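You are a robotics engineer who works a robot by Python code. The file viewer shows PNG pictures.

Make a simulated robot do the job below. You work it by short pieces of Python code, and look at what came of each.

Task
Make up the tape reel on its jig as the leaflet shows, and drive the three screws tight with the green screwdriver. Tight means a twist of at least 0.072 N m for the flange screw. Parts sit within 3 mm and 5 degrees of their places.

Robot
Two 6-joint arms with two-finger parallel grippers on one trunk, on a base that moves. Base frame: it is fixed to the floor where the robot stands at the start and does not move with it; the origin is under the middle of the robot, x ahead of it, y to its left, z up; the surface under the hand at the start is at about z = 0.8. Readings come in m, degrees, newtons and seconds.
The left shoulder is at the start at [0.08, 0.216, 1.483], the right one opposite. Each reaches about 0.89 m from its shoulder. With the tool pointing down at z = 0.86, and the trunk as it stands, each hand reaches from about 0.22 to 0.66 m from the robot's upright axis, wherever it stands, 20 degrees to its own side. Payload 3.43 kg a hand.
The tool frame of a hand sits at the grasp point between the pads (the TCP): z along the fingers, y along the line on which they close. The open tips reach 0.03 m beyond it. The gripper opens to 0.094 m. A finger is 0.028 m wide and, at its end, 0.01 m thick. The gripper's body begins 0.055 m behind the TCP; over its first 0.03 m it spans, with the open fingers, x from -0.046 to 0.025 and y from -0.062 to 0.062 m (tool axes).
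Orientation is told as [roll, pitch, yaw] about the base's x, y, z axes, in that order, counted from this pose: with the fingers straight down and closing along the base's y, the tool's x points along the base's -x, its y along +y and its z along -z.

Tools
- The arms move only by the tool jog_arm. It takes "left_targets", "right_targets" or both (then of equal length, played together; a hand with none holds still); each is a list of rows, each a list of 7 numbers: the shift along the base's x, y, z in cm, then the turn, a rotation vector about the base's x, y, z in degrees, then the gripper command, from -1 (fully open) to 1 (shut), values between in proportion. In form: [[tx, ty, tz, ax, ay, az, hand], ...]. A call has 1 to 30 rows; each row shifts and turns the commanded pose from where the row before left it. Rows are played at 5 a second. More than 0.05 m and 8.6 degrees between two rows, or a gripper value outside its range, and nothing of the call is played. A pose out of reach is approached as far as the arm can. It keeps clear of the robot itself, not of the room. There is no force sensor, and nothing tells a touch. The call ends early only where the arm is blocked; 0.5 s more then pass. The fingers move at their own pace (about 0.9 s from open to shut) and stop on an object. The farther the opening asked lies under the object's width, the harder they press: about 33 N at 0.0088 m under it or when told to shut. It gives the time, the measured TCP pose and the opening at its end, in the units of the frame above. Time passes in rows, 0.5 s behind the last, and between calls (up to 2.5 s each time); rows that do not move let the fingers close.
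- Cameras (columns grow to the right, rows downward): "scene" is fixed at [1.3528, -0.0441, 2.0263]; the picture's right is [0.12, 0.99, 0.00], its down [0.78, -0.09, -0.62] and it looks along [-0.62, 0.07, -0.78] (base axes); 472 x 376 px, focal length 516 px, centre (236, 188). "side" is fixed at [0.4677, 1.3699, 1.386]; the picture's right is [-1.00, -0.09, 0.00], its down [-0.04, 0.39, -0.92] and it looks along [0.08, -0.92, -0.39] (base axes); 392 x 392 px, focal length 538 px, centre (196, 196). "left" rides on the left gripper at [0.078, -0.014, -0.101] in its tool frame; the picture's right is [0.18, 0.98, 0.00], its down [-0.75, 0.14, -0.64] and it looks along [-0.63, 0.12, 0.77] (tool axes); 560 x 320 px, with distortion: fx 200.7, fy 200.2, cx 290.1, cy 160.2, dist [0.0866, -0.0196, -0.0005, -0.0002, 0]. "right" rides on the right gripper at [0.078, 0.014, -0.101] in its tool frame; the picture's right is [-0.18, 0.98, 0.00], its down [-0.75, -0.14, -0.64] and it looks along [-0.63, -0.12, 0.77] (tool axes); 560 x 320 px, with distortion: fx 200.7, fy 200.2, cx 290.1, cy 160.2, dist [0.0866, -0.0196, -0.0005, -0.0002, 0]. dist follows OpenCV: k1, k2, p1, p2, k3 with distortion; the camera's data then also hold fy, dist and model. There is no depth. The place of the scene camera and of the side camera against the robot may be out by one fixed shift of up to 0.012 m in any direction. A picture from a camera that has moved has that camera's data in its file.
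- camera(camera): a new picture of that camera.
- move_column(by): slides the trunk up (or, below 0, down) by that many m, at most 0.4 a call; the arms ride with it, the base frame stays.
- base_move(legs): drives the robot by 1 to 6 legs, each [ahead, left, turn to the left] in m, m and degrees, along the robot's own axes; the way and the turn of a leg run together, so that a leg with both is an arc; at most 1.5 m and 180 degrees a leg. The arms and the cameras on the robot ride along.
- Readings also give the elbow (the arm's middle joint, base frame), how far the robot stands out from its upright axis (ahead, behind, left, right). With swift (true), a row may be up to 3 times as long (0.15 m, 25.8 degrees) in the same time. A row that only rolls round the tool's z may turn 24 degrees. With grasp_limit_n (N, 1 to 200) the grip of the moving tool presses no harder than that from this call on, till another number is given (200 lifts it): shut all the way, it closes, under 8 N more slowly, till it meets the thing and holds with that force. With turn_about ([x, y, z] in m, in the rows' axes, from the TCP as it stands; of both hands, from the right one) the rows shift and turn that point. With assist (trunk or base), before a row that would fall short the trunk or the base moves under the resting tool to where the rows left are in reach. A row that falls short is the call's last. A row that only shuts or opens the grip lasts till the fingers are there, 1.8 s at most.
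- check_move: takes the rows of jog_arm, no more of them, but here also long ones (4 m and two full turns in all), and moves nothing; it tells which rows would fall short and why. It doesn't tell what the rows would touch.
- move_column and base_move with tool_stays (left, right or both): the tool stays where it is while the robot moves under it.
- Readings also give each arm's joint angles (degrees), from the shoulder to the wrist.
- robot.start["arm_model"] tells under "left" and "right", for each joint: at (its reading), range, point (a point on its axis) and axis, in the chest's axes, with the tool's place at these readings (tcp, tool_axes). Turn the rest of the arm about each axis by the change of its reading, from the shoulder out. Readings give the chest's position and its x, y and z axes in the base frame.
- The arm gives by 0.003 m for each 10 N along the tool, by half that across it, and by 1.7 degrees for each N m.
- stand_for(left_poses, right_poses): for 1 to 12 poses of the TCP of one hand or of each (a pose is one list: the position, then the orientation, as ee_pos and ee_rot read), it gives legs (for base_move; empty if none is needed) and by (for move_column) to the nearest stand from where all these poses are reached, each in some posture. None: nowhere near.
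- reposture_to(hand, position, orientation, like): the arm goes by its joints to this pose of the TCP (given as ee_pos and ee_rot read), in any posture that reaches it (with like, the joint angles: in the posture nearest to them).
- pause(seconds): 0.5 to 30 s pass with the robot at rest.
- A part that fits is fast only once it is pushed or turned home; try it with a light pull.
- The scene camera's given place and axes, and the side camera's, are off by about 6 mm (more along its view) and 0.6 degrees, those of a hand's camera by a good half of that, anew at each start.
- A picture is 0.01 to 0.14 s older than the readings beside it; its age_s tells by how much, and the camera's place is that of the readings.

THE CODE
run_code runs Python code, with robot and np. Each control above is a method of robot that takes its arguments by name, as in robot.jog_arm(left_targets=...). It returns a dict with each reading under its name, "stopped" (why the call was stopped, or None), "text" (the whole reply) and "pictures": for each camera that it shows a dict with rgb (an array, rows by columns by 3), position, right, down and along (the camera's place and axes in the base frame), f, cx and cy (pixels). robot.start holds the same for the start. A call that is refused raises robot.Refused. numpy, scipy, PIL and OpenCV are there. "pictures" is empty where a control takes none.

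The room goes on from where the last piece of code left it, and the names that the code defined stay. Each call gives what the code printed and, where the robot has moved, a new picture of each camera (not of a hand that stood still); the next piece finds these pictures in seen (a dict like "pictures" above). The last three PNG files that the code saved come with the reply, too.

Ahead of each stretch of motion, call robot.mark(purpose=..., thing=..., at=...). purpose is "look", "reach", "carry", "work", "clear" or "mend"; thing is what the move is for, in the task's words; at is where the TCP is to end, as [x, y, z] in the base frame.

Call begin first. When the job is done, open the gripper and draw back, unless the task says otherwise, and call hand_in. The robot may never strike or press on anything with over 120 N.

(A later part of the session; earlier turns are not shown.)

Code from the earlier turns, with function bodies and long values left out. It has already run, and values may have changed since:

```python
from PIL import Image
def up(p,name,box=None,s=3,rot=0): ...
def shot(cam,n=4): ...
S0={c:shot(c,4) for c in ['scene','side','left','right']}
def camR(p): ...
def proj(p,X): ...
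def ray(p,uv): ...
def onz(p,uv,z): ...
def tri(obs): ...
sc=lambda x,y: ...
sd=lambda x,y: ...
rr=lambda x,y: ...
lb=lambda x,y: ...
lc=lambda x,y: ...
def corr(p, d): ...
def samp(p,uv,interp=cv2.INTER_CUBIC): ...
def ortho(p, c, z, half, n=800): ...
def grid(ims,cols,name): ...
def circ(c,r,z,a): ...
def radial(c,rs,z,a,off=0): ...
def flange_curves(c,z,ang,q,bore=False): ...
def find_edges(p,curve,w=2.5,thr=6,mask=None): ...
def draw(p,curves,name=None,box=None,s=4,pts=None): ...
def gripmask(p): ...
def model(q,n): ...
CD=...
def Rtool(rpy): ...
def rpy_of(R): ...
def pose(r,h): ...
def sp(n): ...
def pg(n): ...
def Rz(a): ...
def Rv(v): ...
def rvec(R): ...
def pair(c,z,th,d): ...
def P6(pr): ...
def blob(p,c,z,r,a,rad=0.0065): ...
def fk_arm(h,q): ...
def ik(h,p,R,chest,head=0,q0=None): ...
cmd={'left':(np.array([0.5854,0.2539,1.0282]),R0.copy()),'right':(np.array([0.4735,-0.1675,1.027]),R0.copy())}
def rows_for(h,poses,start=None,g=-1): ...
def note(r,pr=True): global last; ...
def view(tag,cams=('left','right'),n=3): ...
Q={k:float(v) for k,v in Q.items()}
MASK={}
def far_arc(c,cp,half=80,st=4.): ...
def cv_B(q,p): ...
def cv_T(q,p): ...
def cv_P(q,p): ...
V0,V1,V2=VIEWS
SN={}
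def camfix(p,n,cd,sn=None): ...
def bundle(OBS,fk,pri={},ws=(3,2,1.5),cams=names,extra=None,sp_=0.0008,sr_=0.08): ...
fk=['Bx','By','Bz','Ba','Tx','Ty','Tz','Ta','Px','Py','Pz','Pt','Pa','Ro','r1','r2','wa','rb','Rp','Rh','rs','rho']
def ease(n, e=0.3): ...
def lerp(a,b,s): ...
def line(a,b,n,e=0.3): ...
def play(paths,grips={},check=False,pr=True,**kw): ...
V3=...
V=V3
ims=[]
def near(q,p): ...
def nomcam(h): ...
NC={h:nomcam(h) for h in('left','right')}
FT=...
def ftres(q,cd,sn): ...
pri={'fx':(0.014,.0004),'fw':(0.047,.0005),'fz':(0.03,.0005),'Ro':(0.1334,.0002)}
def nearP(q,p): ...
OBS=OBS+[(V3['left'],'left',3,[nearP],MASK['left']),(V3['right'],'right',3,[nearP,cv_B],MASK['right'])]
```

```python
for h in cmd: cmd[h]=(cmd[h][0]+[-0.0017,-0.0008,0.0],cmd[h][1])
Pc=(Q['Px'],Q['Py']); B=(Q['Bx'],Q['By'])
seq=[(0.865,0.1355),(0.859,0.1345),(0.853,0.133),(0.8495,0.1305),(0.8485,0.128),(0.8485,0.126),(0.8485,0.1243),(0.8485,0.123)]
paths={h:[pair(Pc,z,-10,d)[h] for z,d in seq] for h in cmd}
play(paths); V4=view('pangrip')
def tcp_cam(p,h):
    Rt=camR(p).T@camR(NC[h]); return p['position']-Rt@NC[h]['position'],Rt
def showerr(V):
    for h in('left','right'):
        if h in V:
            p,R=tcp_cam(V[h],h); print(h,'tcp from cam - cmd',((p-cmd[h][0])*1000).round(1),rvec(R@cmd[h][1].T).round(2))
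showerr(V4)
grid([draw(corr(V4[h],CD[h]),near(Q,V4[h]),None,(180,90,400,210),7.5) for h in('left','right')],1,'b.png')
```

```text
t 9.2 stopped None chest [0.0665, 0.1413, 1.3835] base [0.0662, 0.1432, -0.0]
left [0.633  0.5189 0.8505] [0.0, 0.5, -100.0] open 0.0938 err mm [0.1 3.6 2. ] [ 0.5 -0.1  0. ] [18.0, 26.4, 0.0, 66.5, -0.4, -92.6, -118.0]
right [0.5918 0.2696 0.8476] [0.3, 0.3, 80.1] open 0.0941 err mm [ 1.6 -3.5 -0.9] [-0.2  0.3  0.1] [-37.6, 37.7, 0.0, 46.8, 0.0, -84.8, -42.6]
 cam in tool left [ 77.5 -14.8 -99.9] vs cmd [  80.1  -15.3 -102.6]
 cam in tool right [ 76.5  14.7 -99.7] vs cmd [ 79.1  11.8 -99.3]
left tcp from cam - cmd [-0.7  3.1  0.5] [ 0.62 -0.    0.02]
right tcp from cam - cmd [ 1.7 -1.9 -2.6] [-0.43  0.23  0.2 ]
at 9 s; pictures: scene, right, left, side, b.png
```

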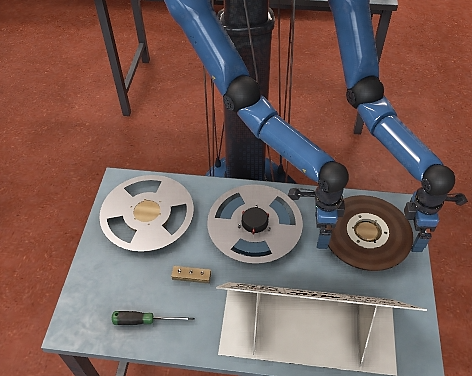

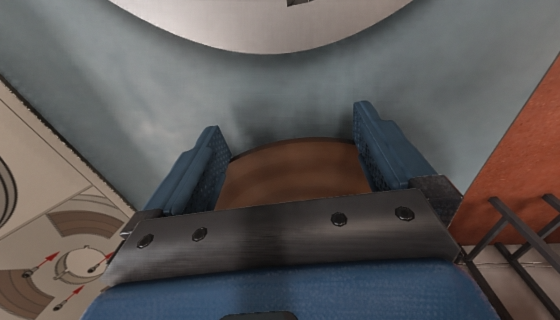

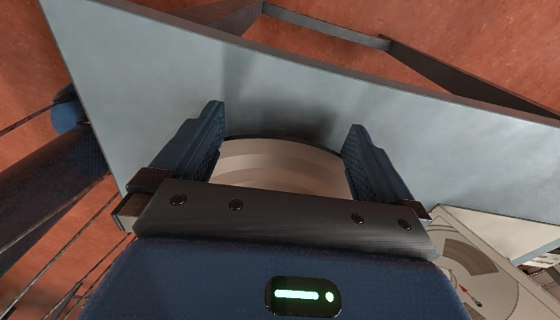

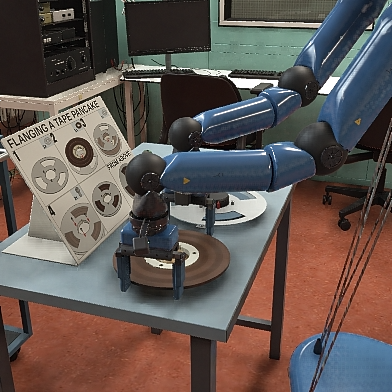

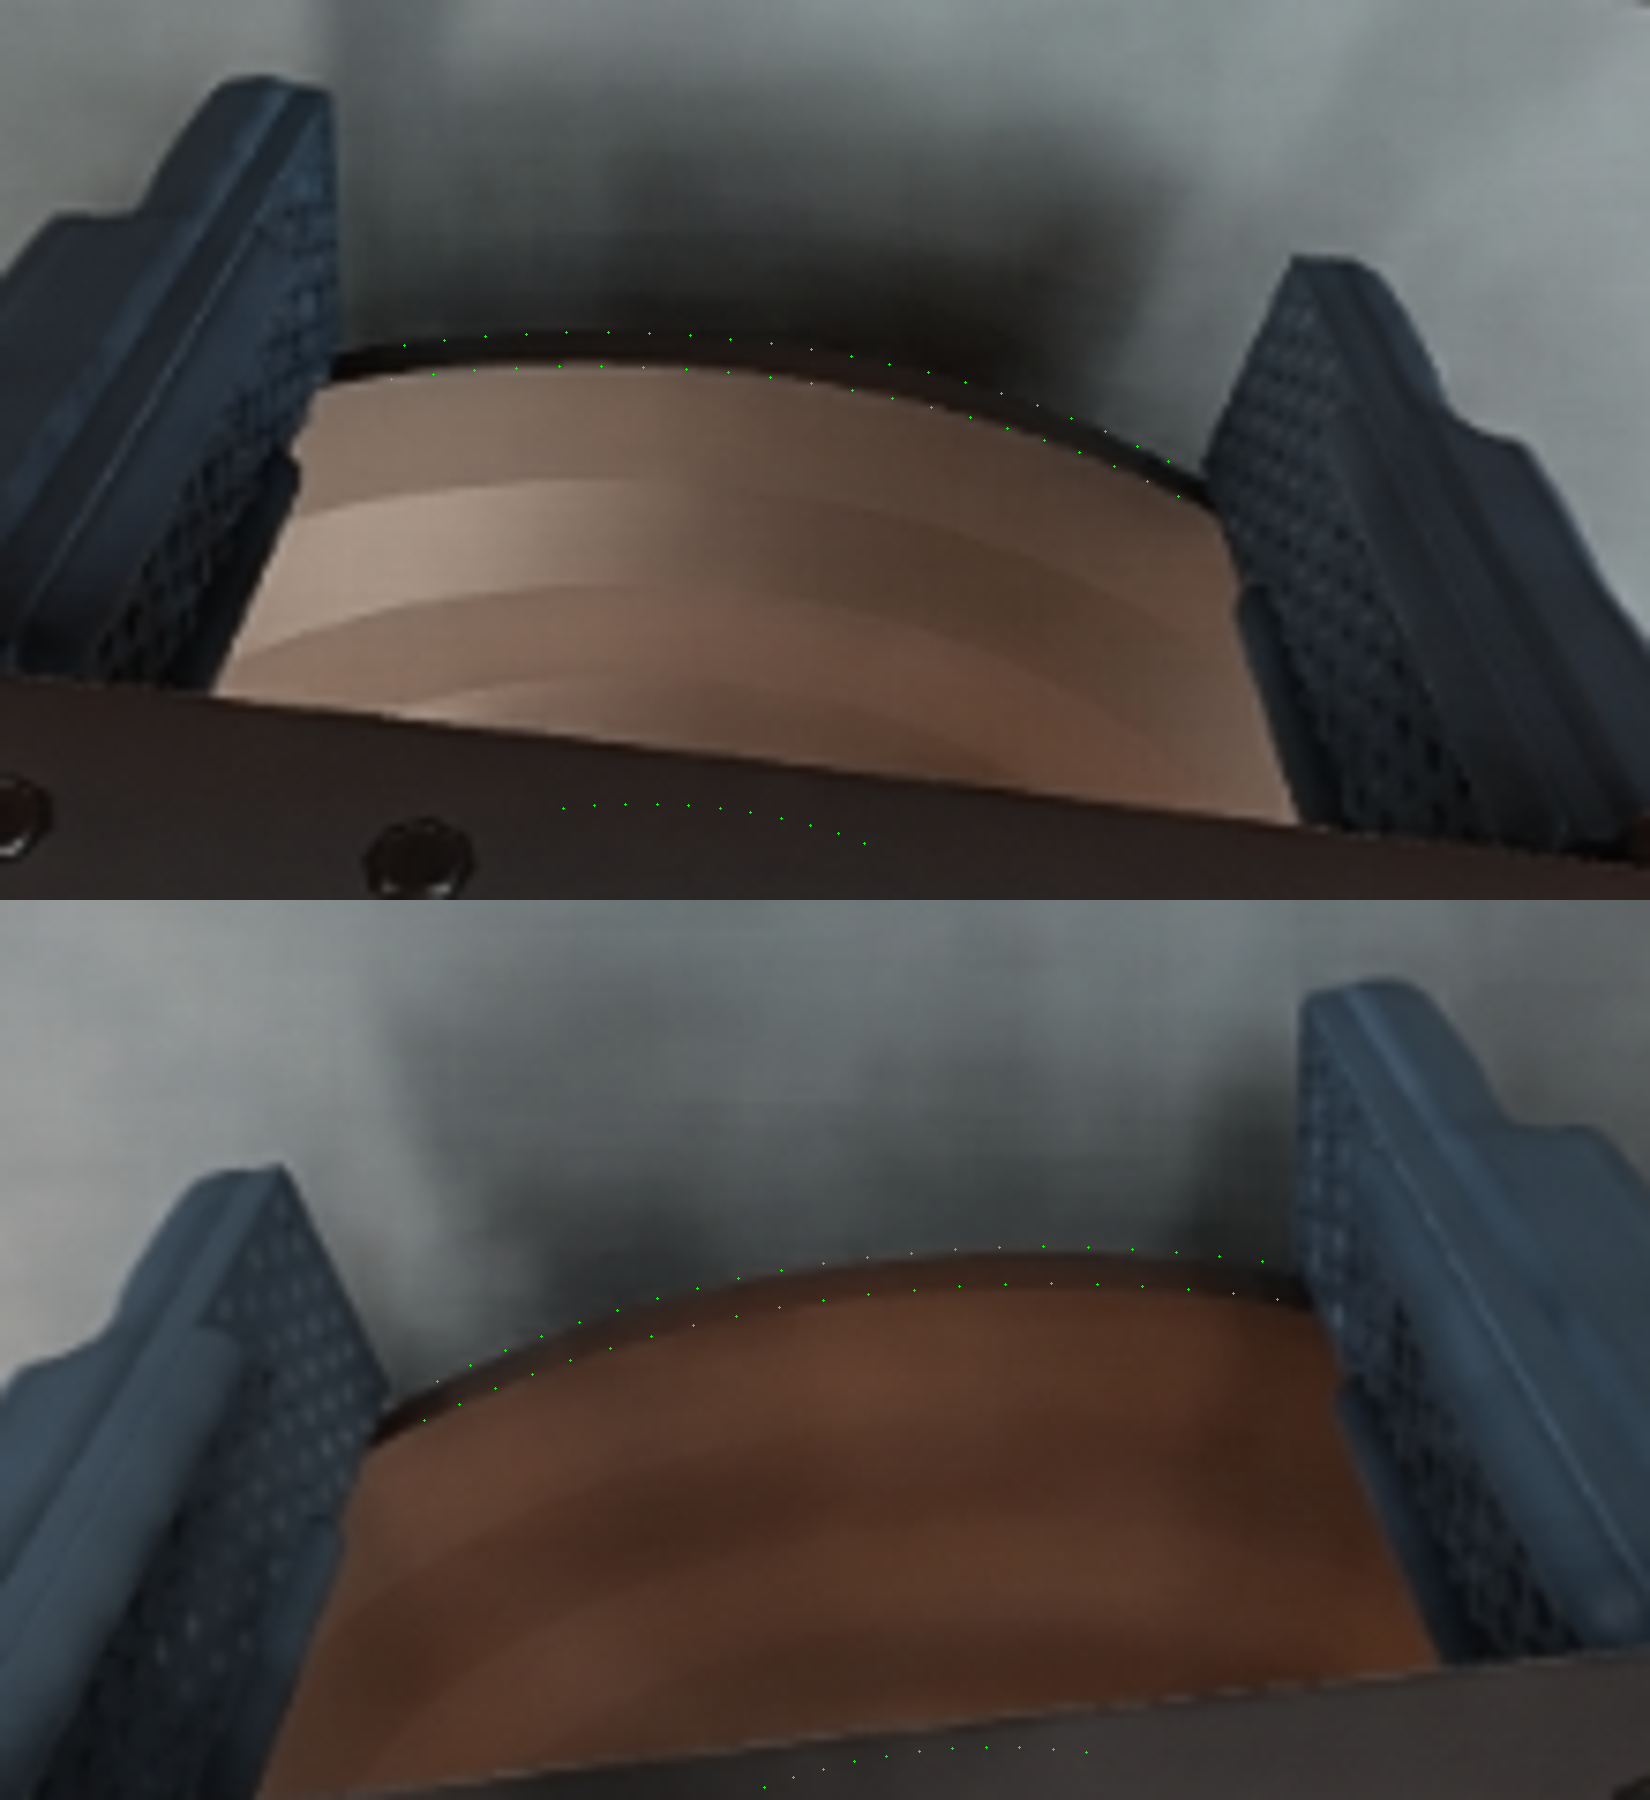

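```python
robot.mark(purpose='carry',thing='tape pancake',at=[float(v) for v in pair(B,0.85,-35,0.123)['left'][0]])
seq=[(0.8505,0.1225),(0.8545,0.1223),(0.859,0.1223),(0.8625,0.1223)]
paths={h:[pair(Pc,z,-10,d)[h] for z,d in seq] for h in cmd}
play(paths); V5=view('panlift',('left','right','side','scene')); showerr(V5)
q=dict(Q); q['Pt']+=0.013; q['Pz']+=0.013
grid([draw(corr(V5[h],CD[h]),near(q,V5[h]),None,(180,90,400,210),7.5) for h in('left','right')],1,'b.png')
draw(corr(V5['side'],CD['side']),cv_P(q,V5['side']),'a.png',(100,200,250,310),9);
```

```text
t 10.3 stopped None chest [0.0664, 0.1432, 1.3833] base [0.0661, 0.1431, -0.0]
left [0.6336 0.5184 0.8621] [-0.1, 0.6, -100.2] open 0.0938 err mm [ 0.8  3.8 -0.4] [ 0.6 -0.  -0.2] [17.9, 26.2, 0.0, 69.0, -0.5, -94.9, -118.1]
right [0.5916 0.27   0.8591] [0.2, 0.6, 80.1] open 0.0941 err mm [ 1.3 -3.7 -3.4] [-0.6  0.3  0.1] [-37.7, 37.0, 0.0, 50.2, -0.2, -87.8, -42.3]
 cam in tool left [  76.9  -14.1 -100. ] vs cmd [  79.7  -13.5 -100.4]
 cam in tool right [  78.6   15.2 -101.7] vs cmd [ 81.   12.7 -99.2]
left tcp from cam - cmd [ 0.8  2.4 -1.7] [ 0.64 -0.02 -0.16]
right tcp from cam - cmd [ 0.3 -4.2 -3.2] [-0.75  0.42  0.01]
at 10 s; pictures: scene, right, left, side, b.png, a.png
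```

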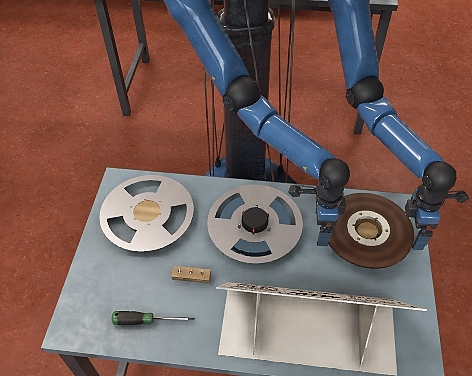

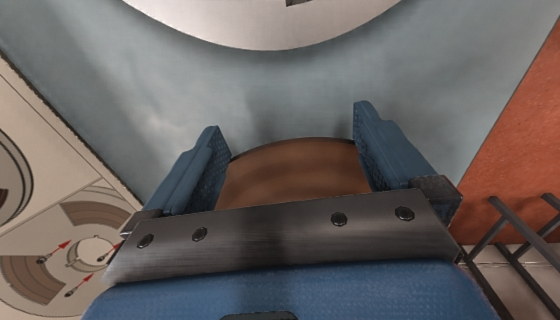

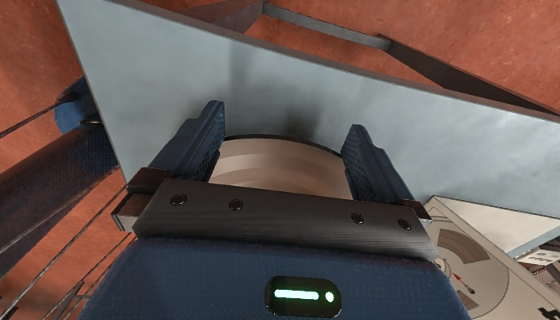

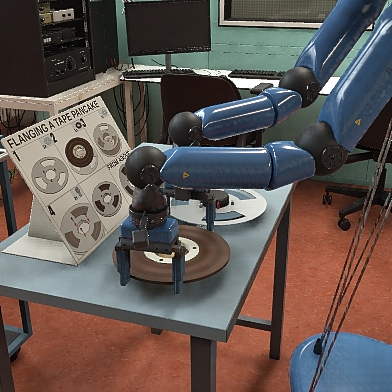

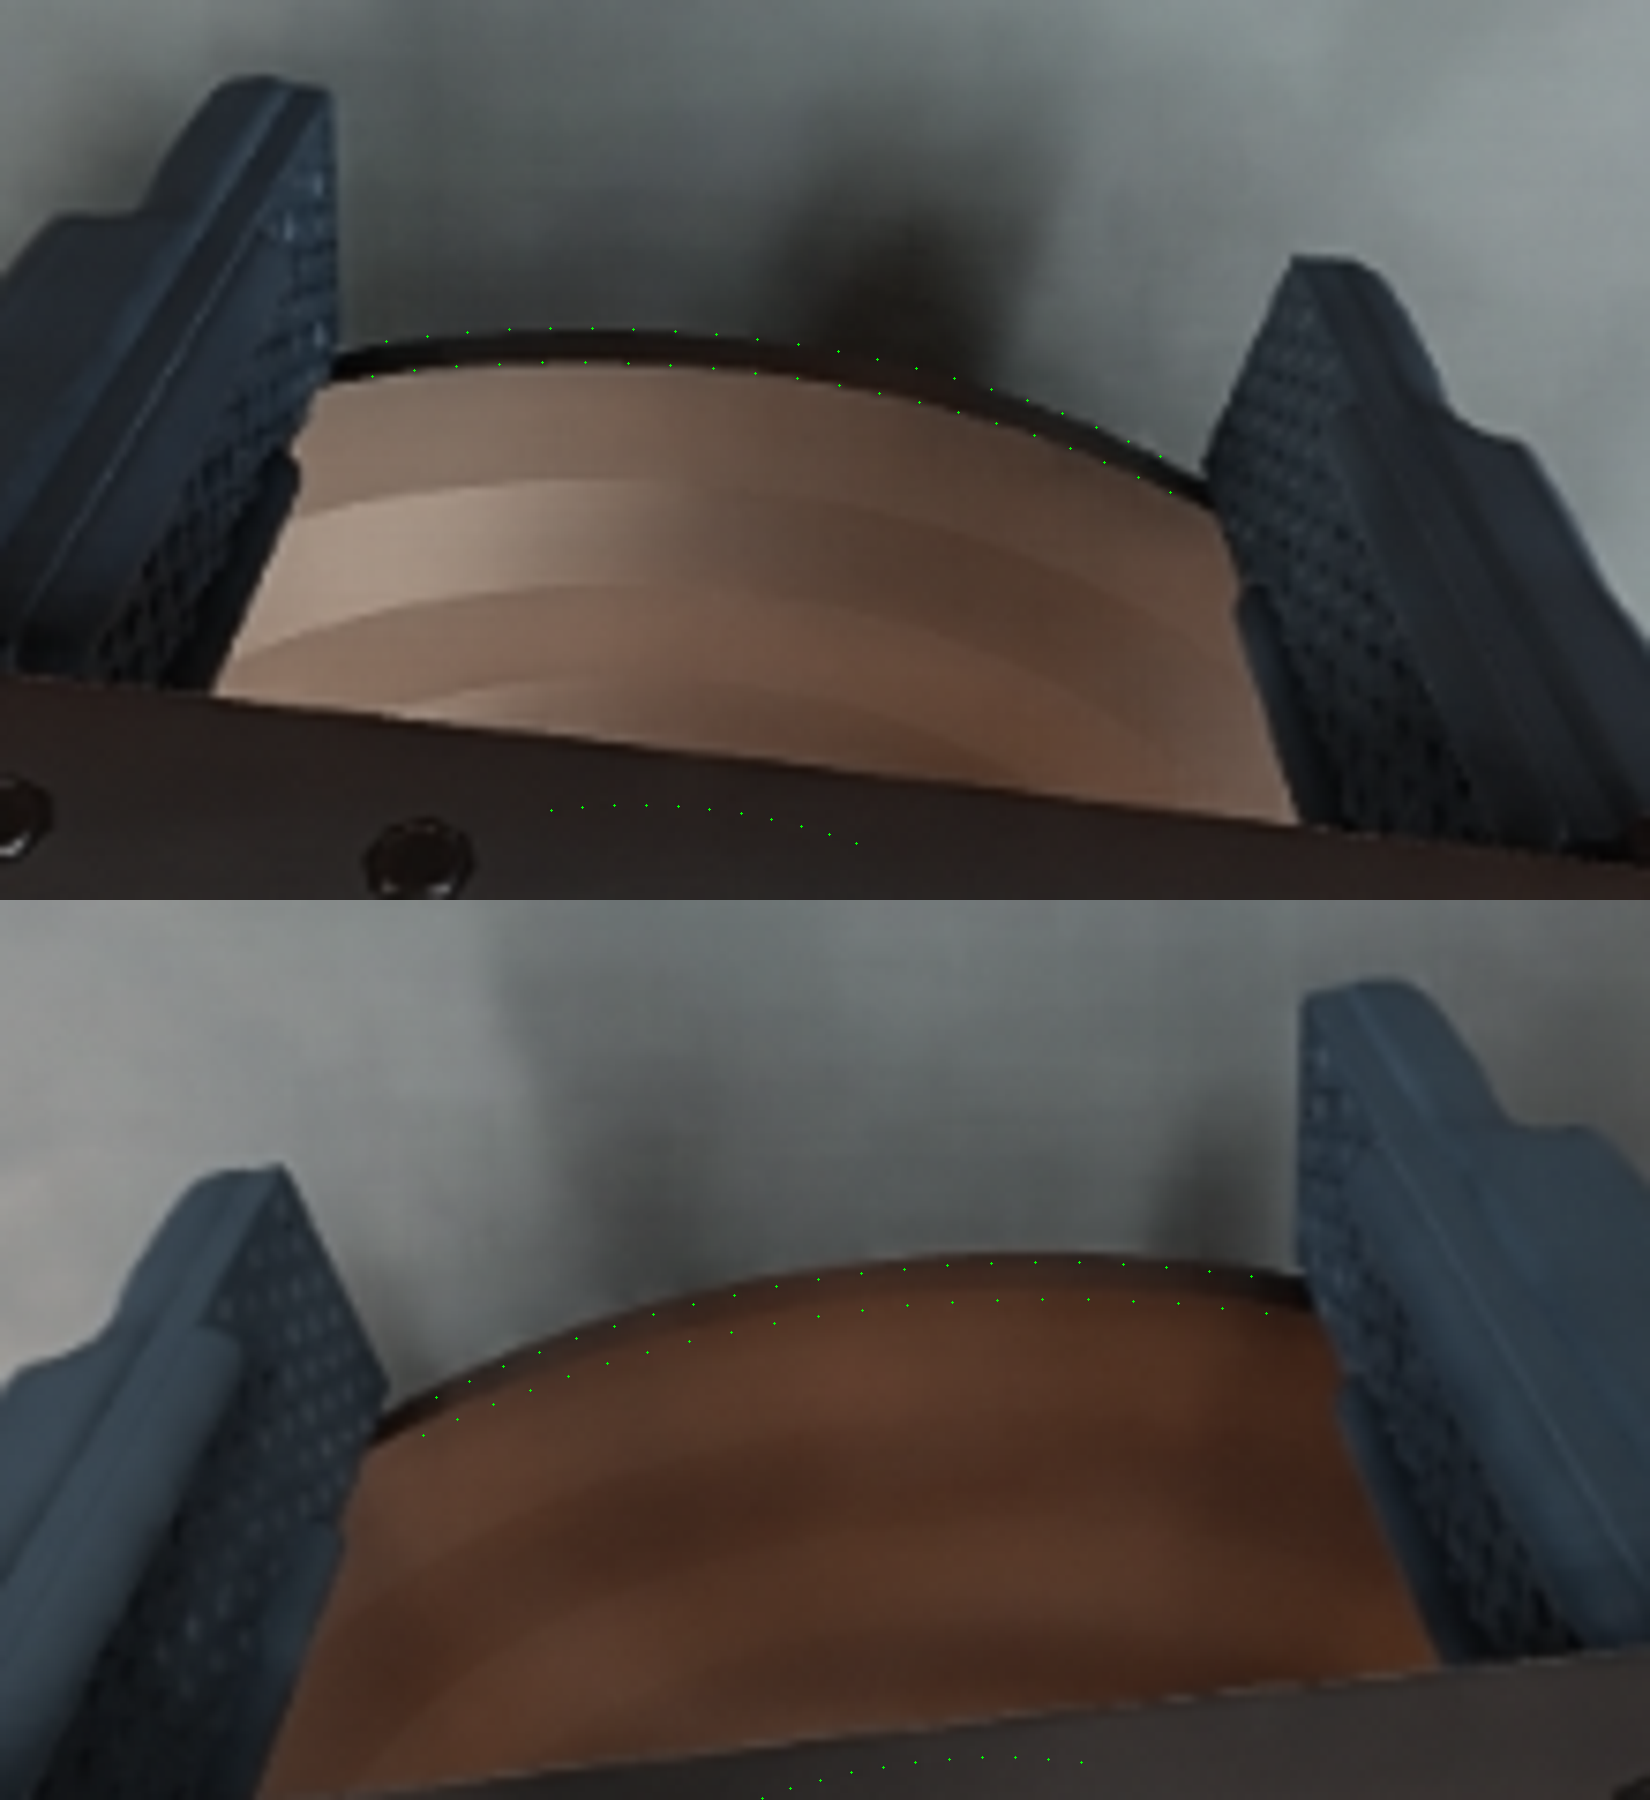

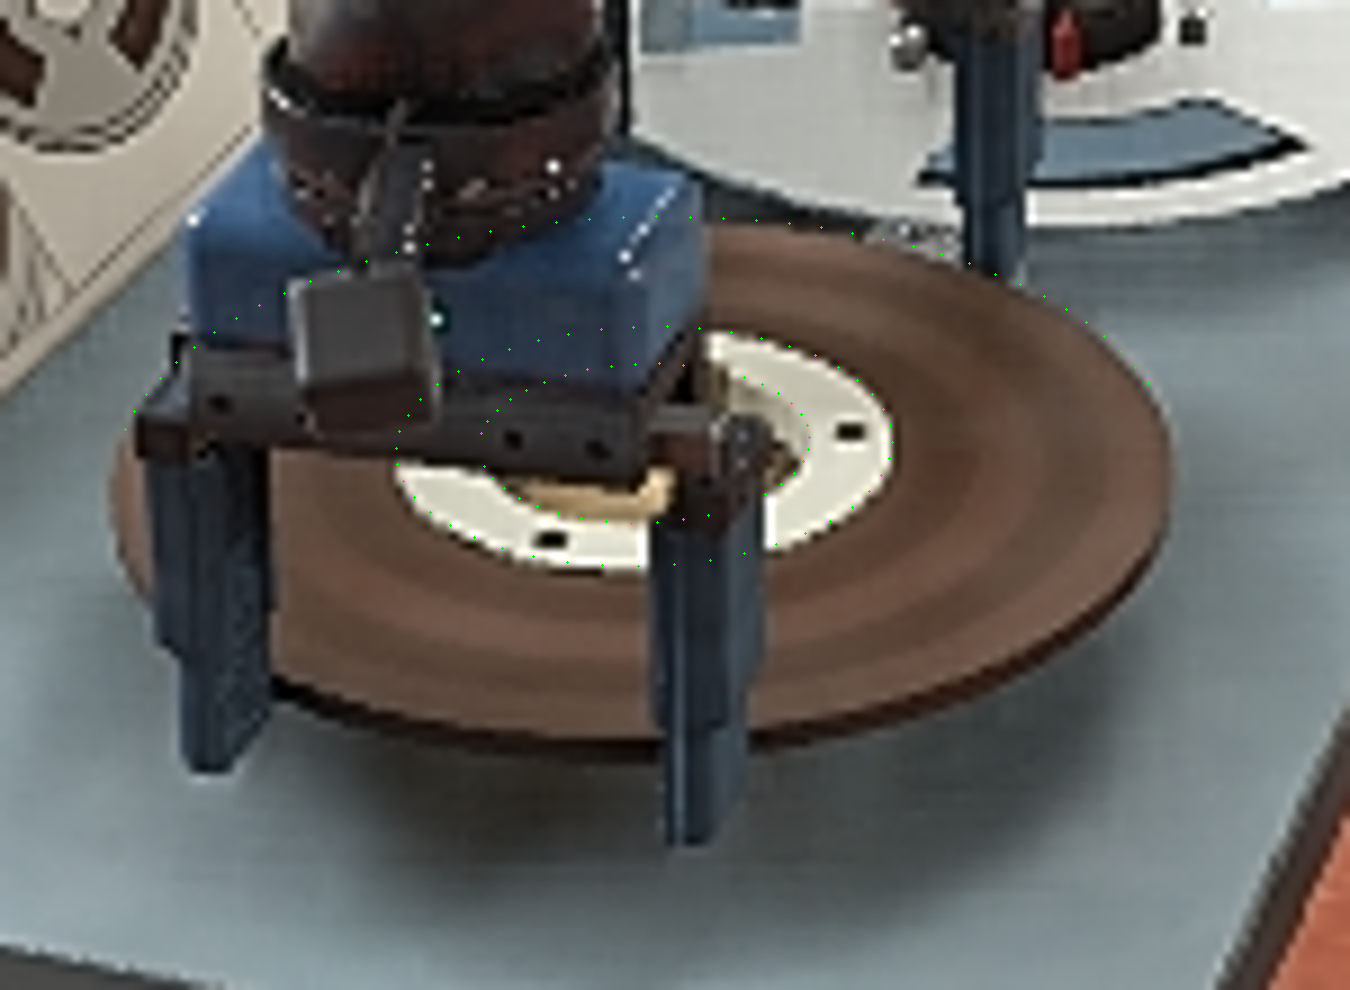

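```python
dth=Q['Ba']-Q['Pa']; print(dth)
N=26; ss=np.r_[0,0,ease(N-2,0.35)]; 
zz=np.interp(np.arange(N),[0,1,2,3,4,6,18,25],[0.866,0.872,0.878,0.882,0.885,0.886,0.886,0.879])
paths={h:[pair(np.array(Pc)+(np.array(B)-Pc)*s_,z,-10+dth*s_,0.1223)[h] for s_,z in zip(ss,zz)] for h in cmd}
r=play(paths,check=True)
if 'every row is in reach' in r['text']:
    play(paths); V6=view('panover',('left','right','side','scene')); showerr(V6)
    grid([draw(corr(V6[h],CD[h]),cv_B(Q,0),None,(130,80,430,210),5.5) for h in('left','right')],1,'b.png')
    up(V6['scene'],'a.png',(190,160,320,280),10)
```

```text
-24.963776520008963
every row is in reach {'left_targets': (np.float64(2.09), np.float64(1.6)), 'right_targets': (np.float64(1.99), np.float64(1.6))}
t 15.9 stopped None chest [0.0662, 0.1427, 1.3833] base [0.0662, 0.1431, -0.0]
left [0.6116 0.1969 0.8774] [-0.1, 0.5, -124.9] open 0.0938 err mm [ 3.1  3.6 -1.6] [ 0.5 -0.2  0.1] [-19.3, 22.3, 0.0, 77.9, -0.6, -100.2, -105.7]
right [ 0.467  -0.0091  0.8769] [0.1, 0.9, 55.2] open 0.0941 err mm [-1.3 -2.  -2.1] [-0.7  0.6  0.2] [-11.6, -3.3, 0.0, 111.2, -0.5, -108.6, -43.7]
 cam in tool left [  77.   -16.2 -101. ] vs cmd [  80.8  -15.6 -100.1]
 cam in tool right [  78.2   15.5 -100.7] vs cmd [ 79.   15.  -99.8]
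left tcp from cam - cmd [ 1.   3.9 -2.1] [ 0.63 -0.37 -0.05]
right tcp from cam - cmd [-2.5 -1.2 -2.7] [-0.66  0.73  0.2 ]
at 16 s; pictures: scene, right, left, side, b.png, a.png
```

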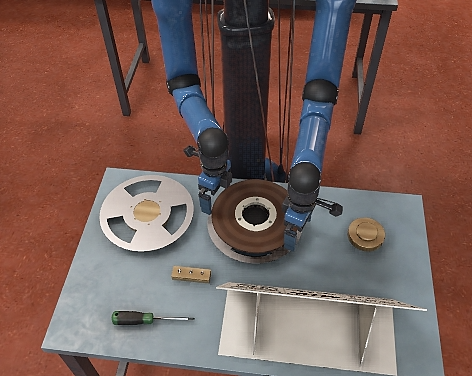

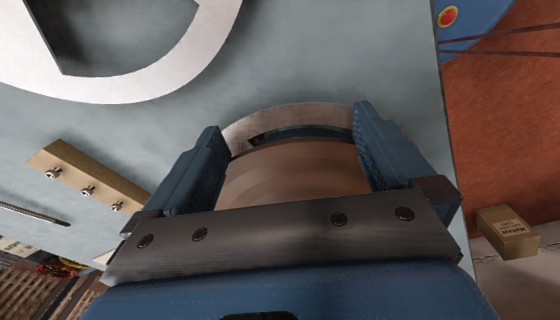

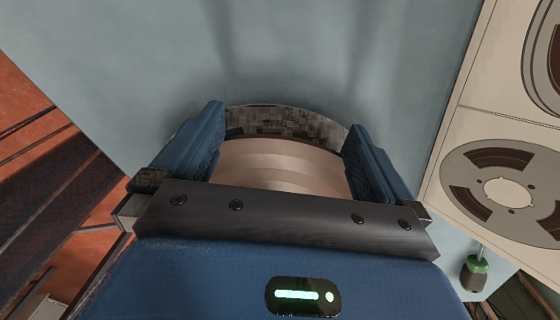

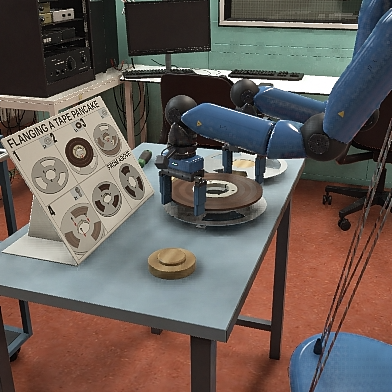

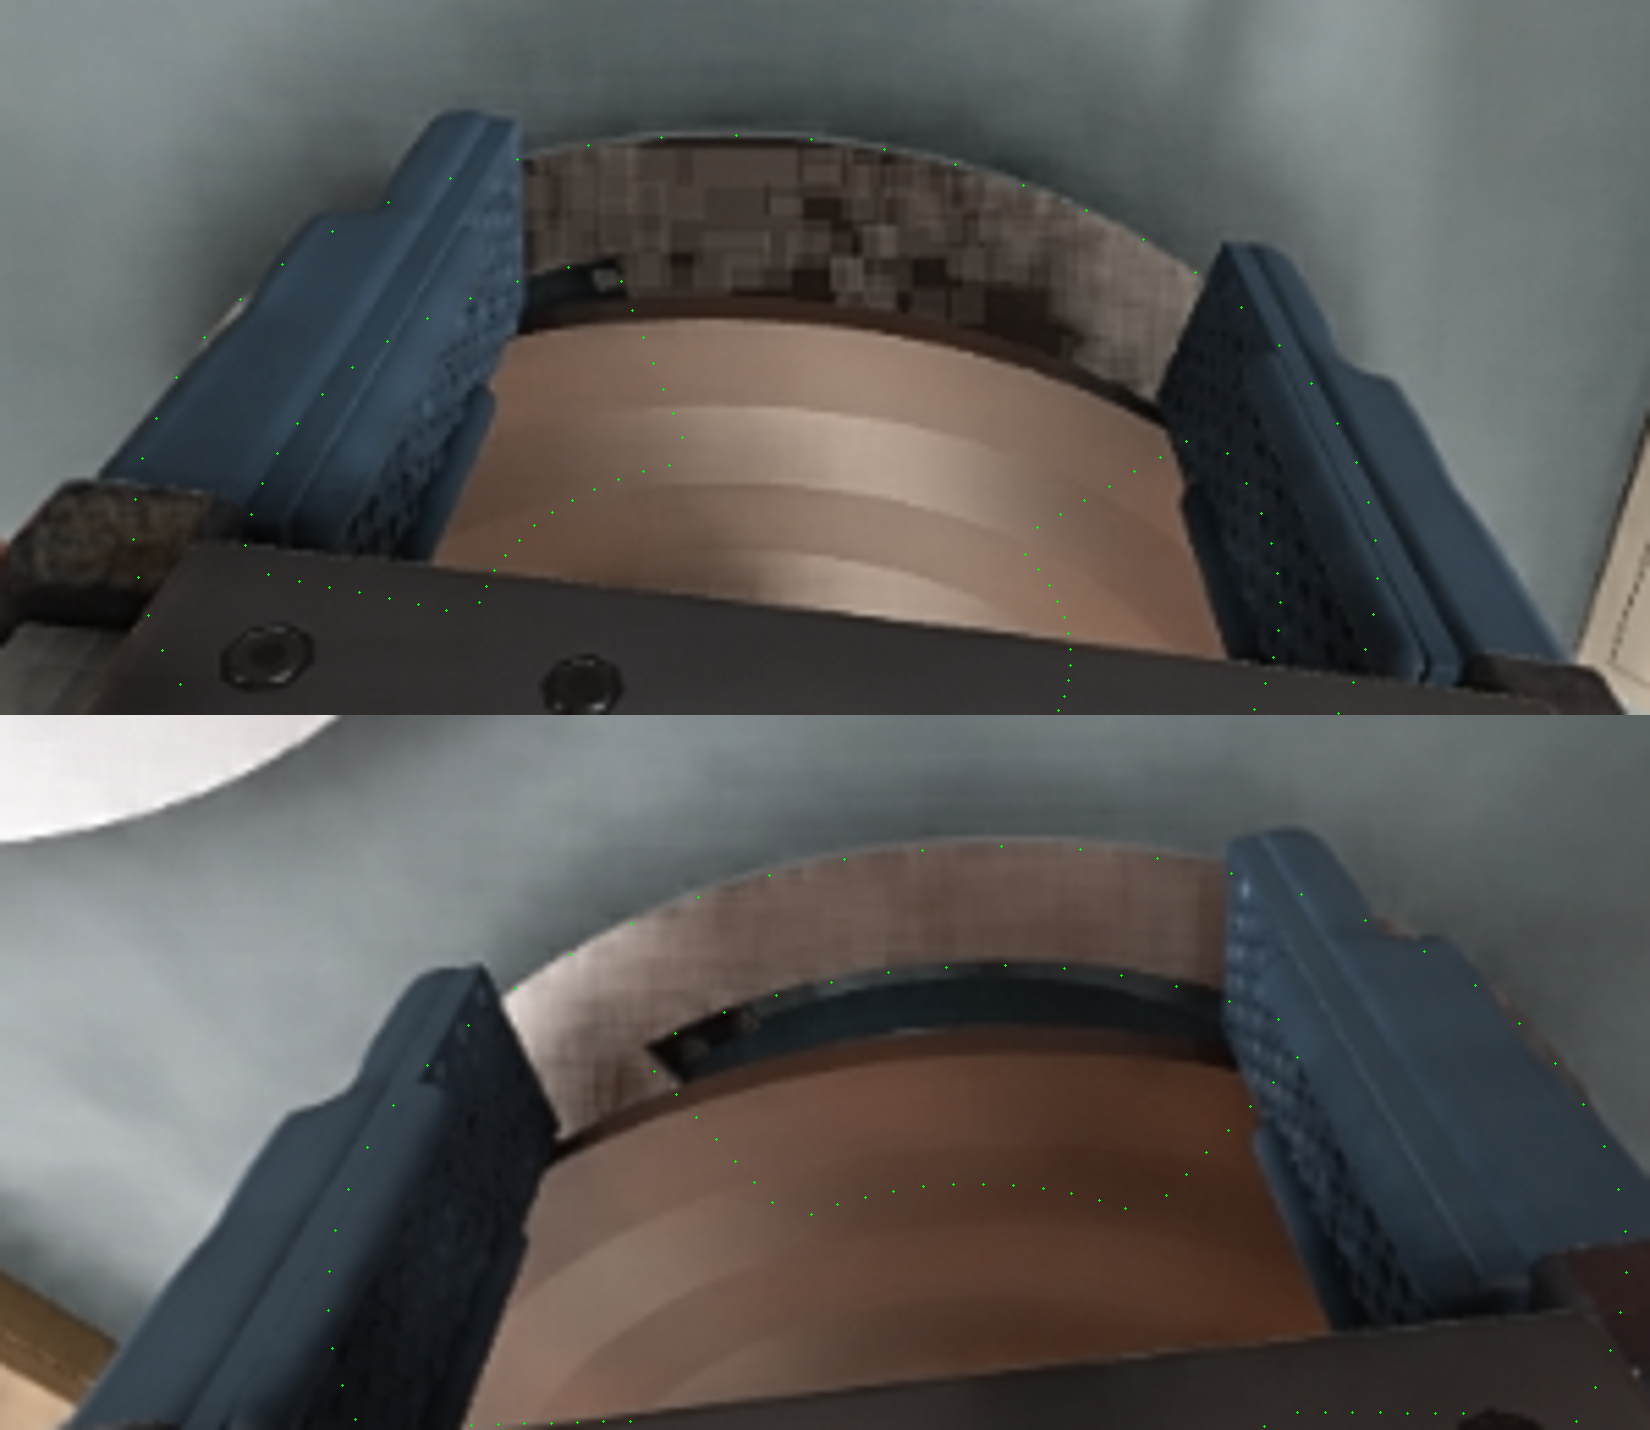

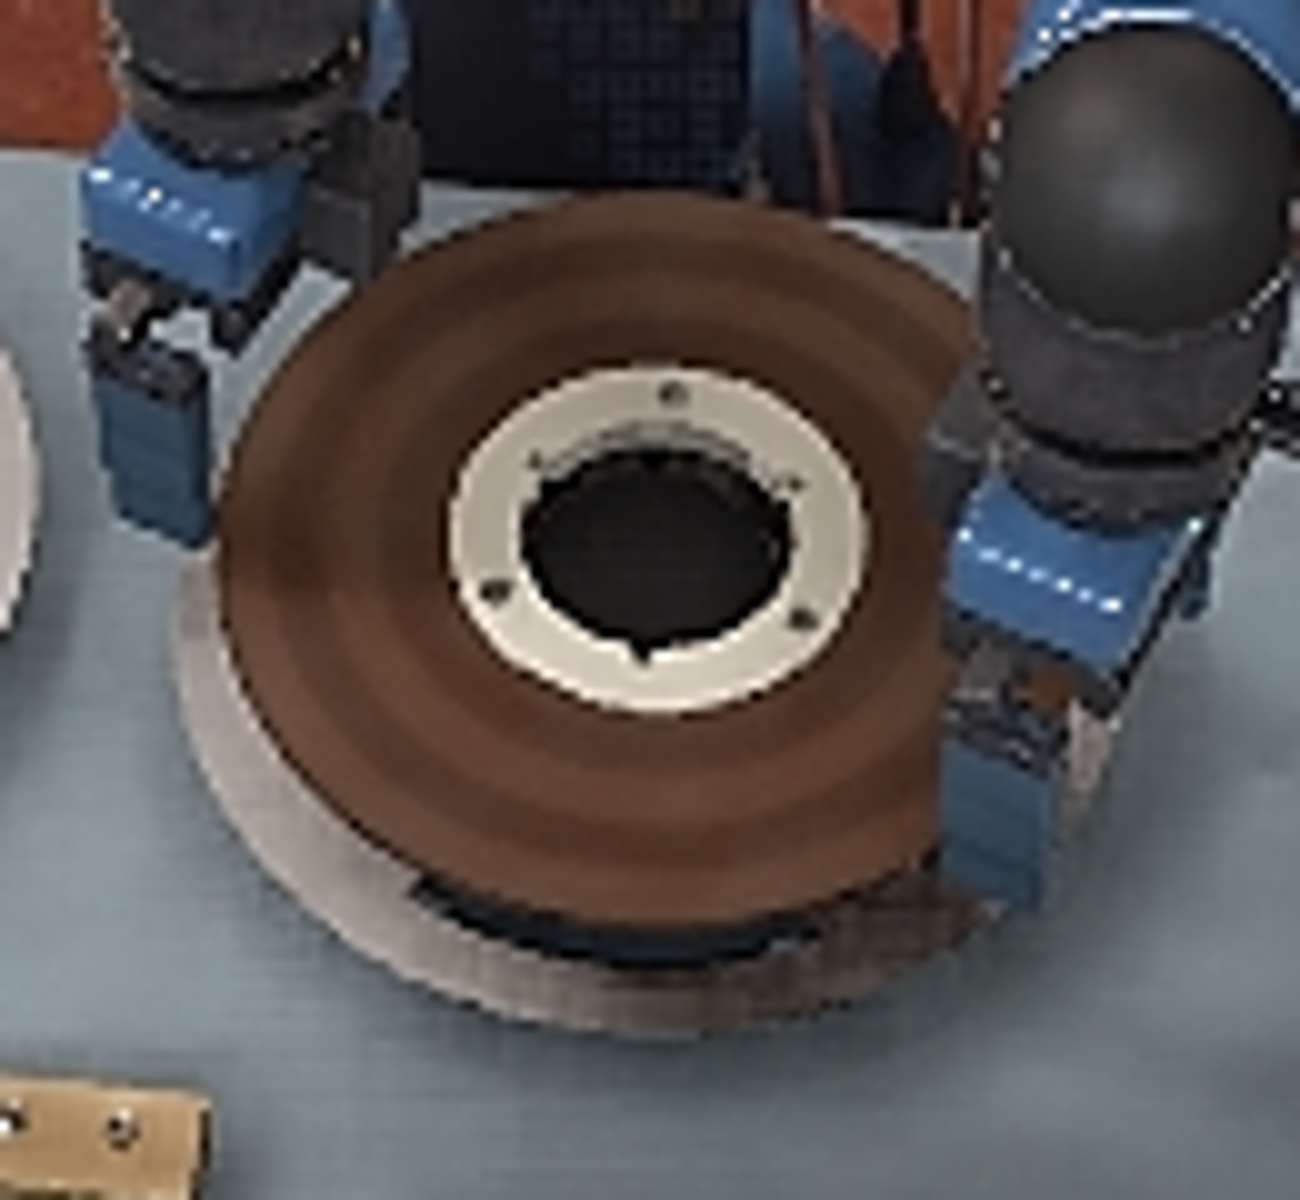

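```python
def cv_P2(q,p):
    c=(q['Ux'],q['Uy']); cp=p['position']
    def tilt(X): X=X.copy(); X[:,2]+=q['Ut']*((X[:,0]-c[0])*0.574+(X[:,1]-c[1])*0.819); return X
    if 'dist' in p:
        a0=55 if cp[1]>0.1 else -125
        return [tilt(circ(c,q['Rp'],q['Uz']-0.0024,a0+np.arange(-20,21,2.)))]
    cs=[circ(c,q['Rh'],q['Uz'],np.arange(0,360,8.))]
    if cp[2]>2: cs+=[circ(c,q['Rp'],q['Uz']-0.0024,np.r_[np.arange(135,200,4.)]),circ(c,q['Rp'],q['Uz']-0.0024,np.r_[np.arange(-95,-80,4.)])]
    else: cs+=[circ(c,q['Rp'],q['Uz']-0.0024,np.r_[np.arange(165,200,4.)])]
    return [tilt(x) for x in cs]
def cv_Brim(q,p):
    c=(q['Bx'],q['By'])
    if p['position'][1]>0.1: return [circ(c,q['Ro'],q['Bz']-0.0007,55+np.arange(-20,21,2.))]
    return [circ(c,q['Ro'],q['Bz']-0.0007,-125+np.arange(-20,21,2.)),circ(c,q['r2'],q['Bz'],-125+np.arange(-20,14,2.))]
Q.update(Ux=Q['Bx'],Uy=Q['By']+0.001,Uz=0.8585,Ut=0.0)
O=[(V6['scene'],'scene',None,[cv_P2],None),(V6['side'],'side',None,[cv_P2],None),(V6['left'],'left',6,[cv_P2,cv_Brim],MASK['left']),(V6['right'],'right',6,[cv_P2,cv_Brim,cv_T],MASK['right'])]
bundle(O,['Ux','Uy','Uz','Ut'],{'Ut':(0,0.01)},ws=(2,1.5),cams=[])
print('offset mm',(Q['Ux']-Q['Bx'])*1000,(Q['Uy']-Q['By'])*1000)
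for n in('scene',):
    c=corr(V6[n],CD[n]); hs=np.array([blob(c,(Q['Ux'],Q['Uy']),Q['Uz'],0.048,Q['Ba']+60+120*k,0.0075) for k in range(3)])
    d=hs-hs.mean(0); print(hs.mean(0),np.hypot(*d.T),np.degrees(np.arctan2(d[:,1],d[:,0]))%120-60)
c=corr(V0['scene'],CD['scene']); hs=np.array([blob(c,Pc,Q['Pz'],0.048,Q['Pa']+60+120*k,0.0075) for k in range(3)])
d=hs-hs.mean(0); print('before',hs.mean(0),Pc,np.hypot(*d.T),np.degrees(np.arctan2(d[:,1],d[:,0]))%120-60)
up(V6['right'],'a.png',(0,125,160,240),11)
```

```text
n 256 med 0.197
{'Ux': (0.538, 0.0003), 'Uy': (0.0947, 0.0004), 'Uz': (0.8591, 0.0002), 'Ut': (-0.0075, 0.0046)}
('left', 6) [-0.3  0.5 -0.2] [ 0.01  0.01 -0.02]
('right', 6) [ 0.5 -0.1  1. ] [ 0.04 -0.01 -0.08]
offset mm -0.32103435500474564 1.617657307856832
[0.5379 0.0945] [0.0483 0.0479 0.048 ] [-13.3702 -13.2107 -13.7417]
before [0.6115 0.3943] (0.6115204140273959, 0.39418168342675397) [0.0481 0.0481 0.0481] [11.5263 11.4602 11.5342]
at 16 s; pictures: a.png
```

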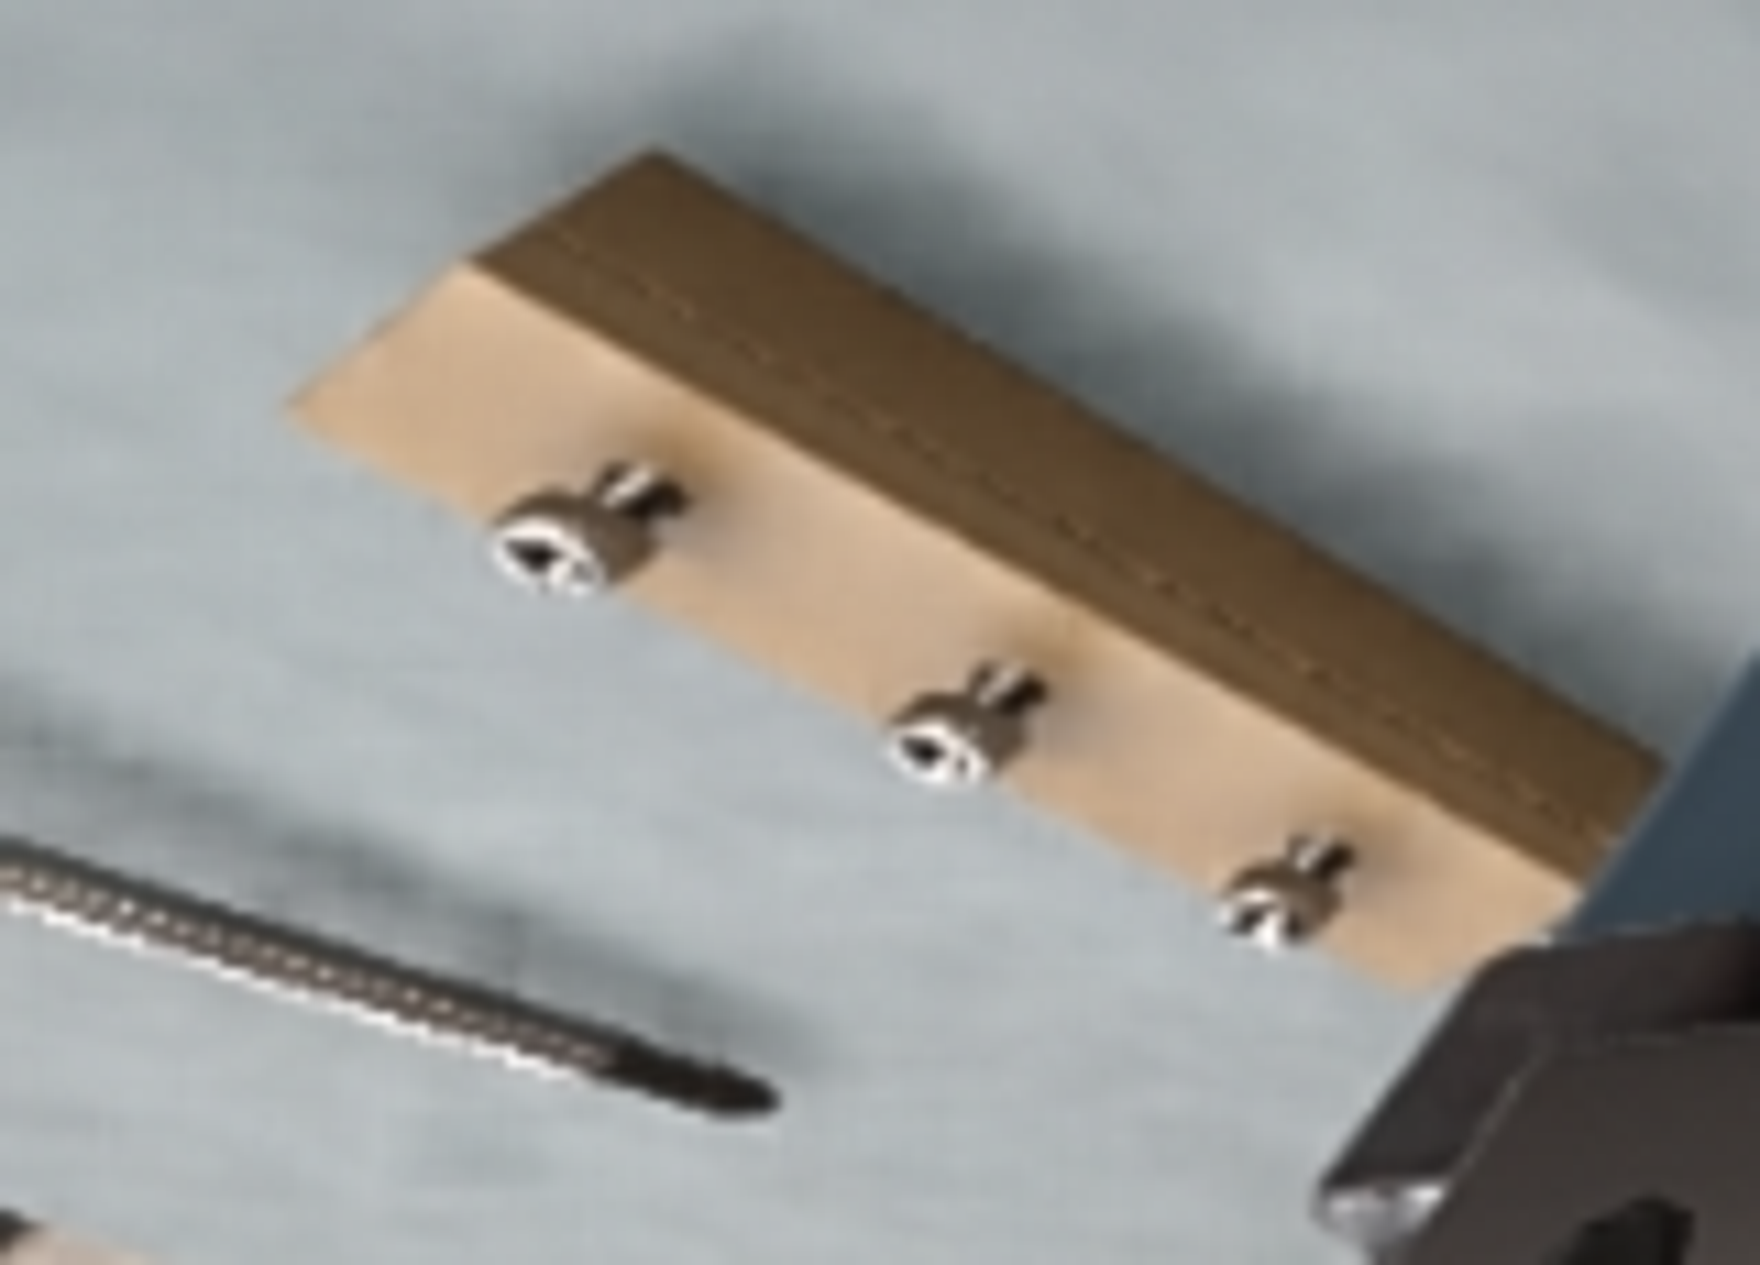

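```python
Bc=np.array(B)+[0.0003,-0.0014]
zs=[0.878,0.8755,0.8725,0.8695,0.8665,0.8635,0.8605,0.8575,0.855,0.853,0.8515]
paths={h:[pair(Bc,z,-10+dth,0.1223)[h] for z in zs] for h in cmd}
play(paths); V7=view('pandown',('left','right','side','scene')); showerr(V7)
Q.update(Ux=Q['Bx'],Uy=Q['By'],Uz=0.8315,Ut=0.0)
grid([draw(corr(V7[h],CD[h]),cv_Brim(Q,V7[h])+cv_P2(Q,V7[h]),None,(130,80,430,210),5.5) for h in('left','right')],1,'b.png')
grid([draw(corr(V7['scene'],CD['scene']),cv_P2(Q,V7['scene']),None,(205,175,305,265),9),draw(corr(V7['side'],CD['side']),cv_P2(Q,V7['side']),None,(170,155,270,245),9)],2,'a.png')
```

```text
t 18.4 stopped None chest [0.0654, 0.1422, 1.3851] base [0.0662, 0.1431, -0.0]
left [0.6112 0.1954 0.8509] [0.1, 0.5, -124.9] open 0.0938 err mm [ 2.4  3.5 -0.6] [ 0.4 -0.4  0.1] [-19.4, 22.4, 0.0, 73.1, -0.5, -95.3, -105.6]
right [ 0.4677 -0.0109  0.8499] [-0.1, 0.6, 55.2] open 0.0941 err mm [-0.9 -2.4 -1.6] [-0.5  0.3  0.2] [-11.2, -3.9, 0.0, 106.9, -0.5, -103.5, -44.1]
 cam in tool left [  77.9  -15.1 -101.1] vs cmd [  81.2  -15.4 -101.1]
 cam in tool right [  77.6   15.7 -101. ] vs cmd [  79.    15.  -100.2]
left tcp from cam - cmd [ 1.4  4.1 -1.1] [ 0.62 -0.38 -0.05]
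right tcp from cam - cmd [-2.2 -0.9 -2.1] [-0.55  0.53  0.3 ]
at 18 s; pictures: scene, right, left, side, b.png, a.png
```

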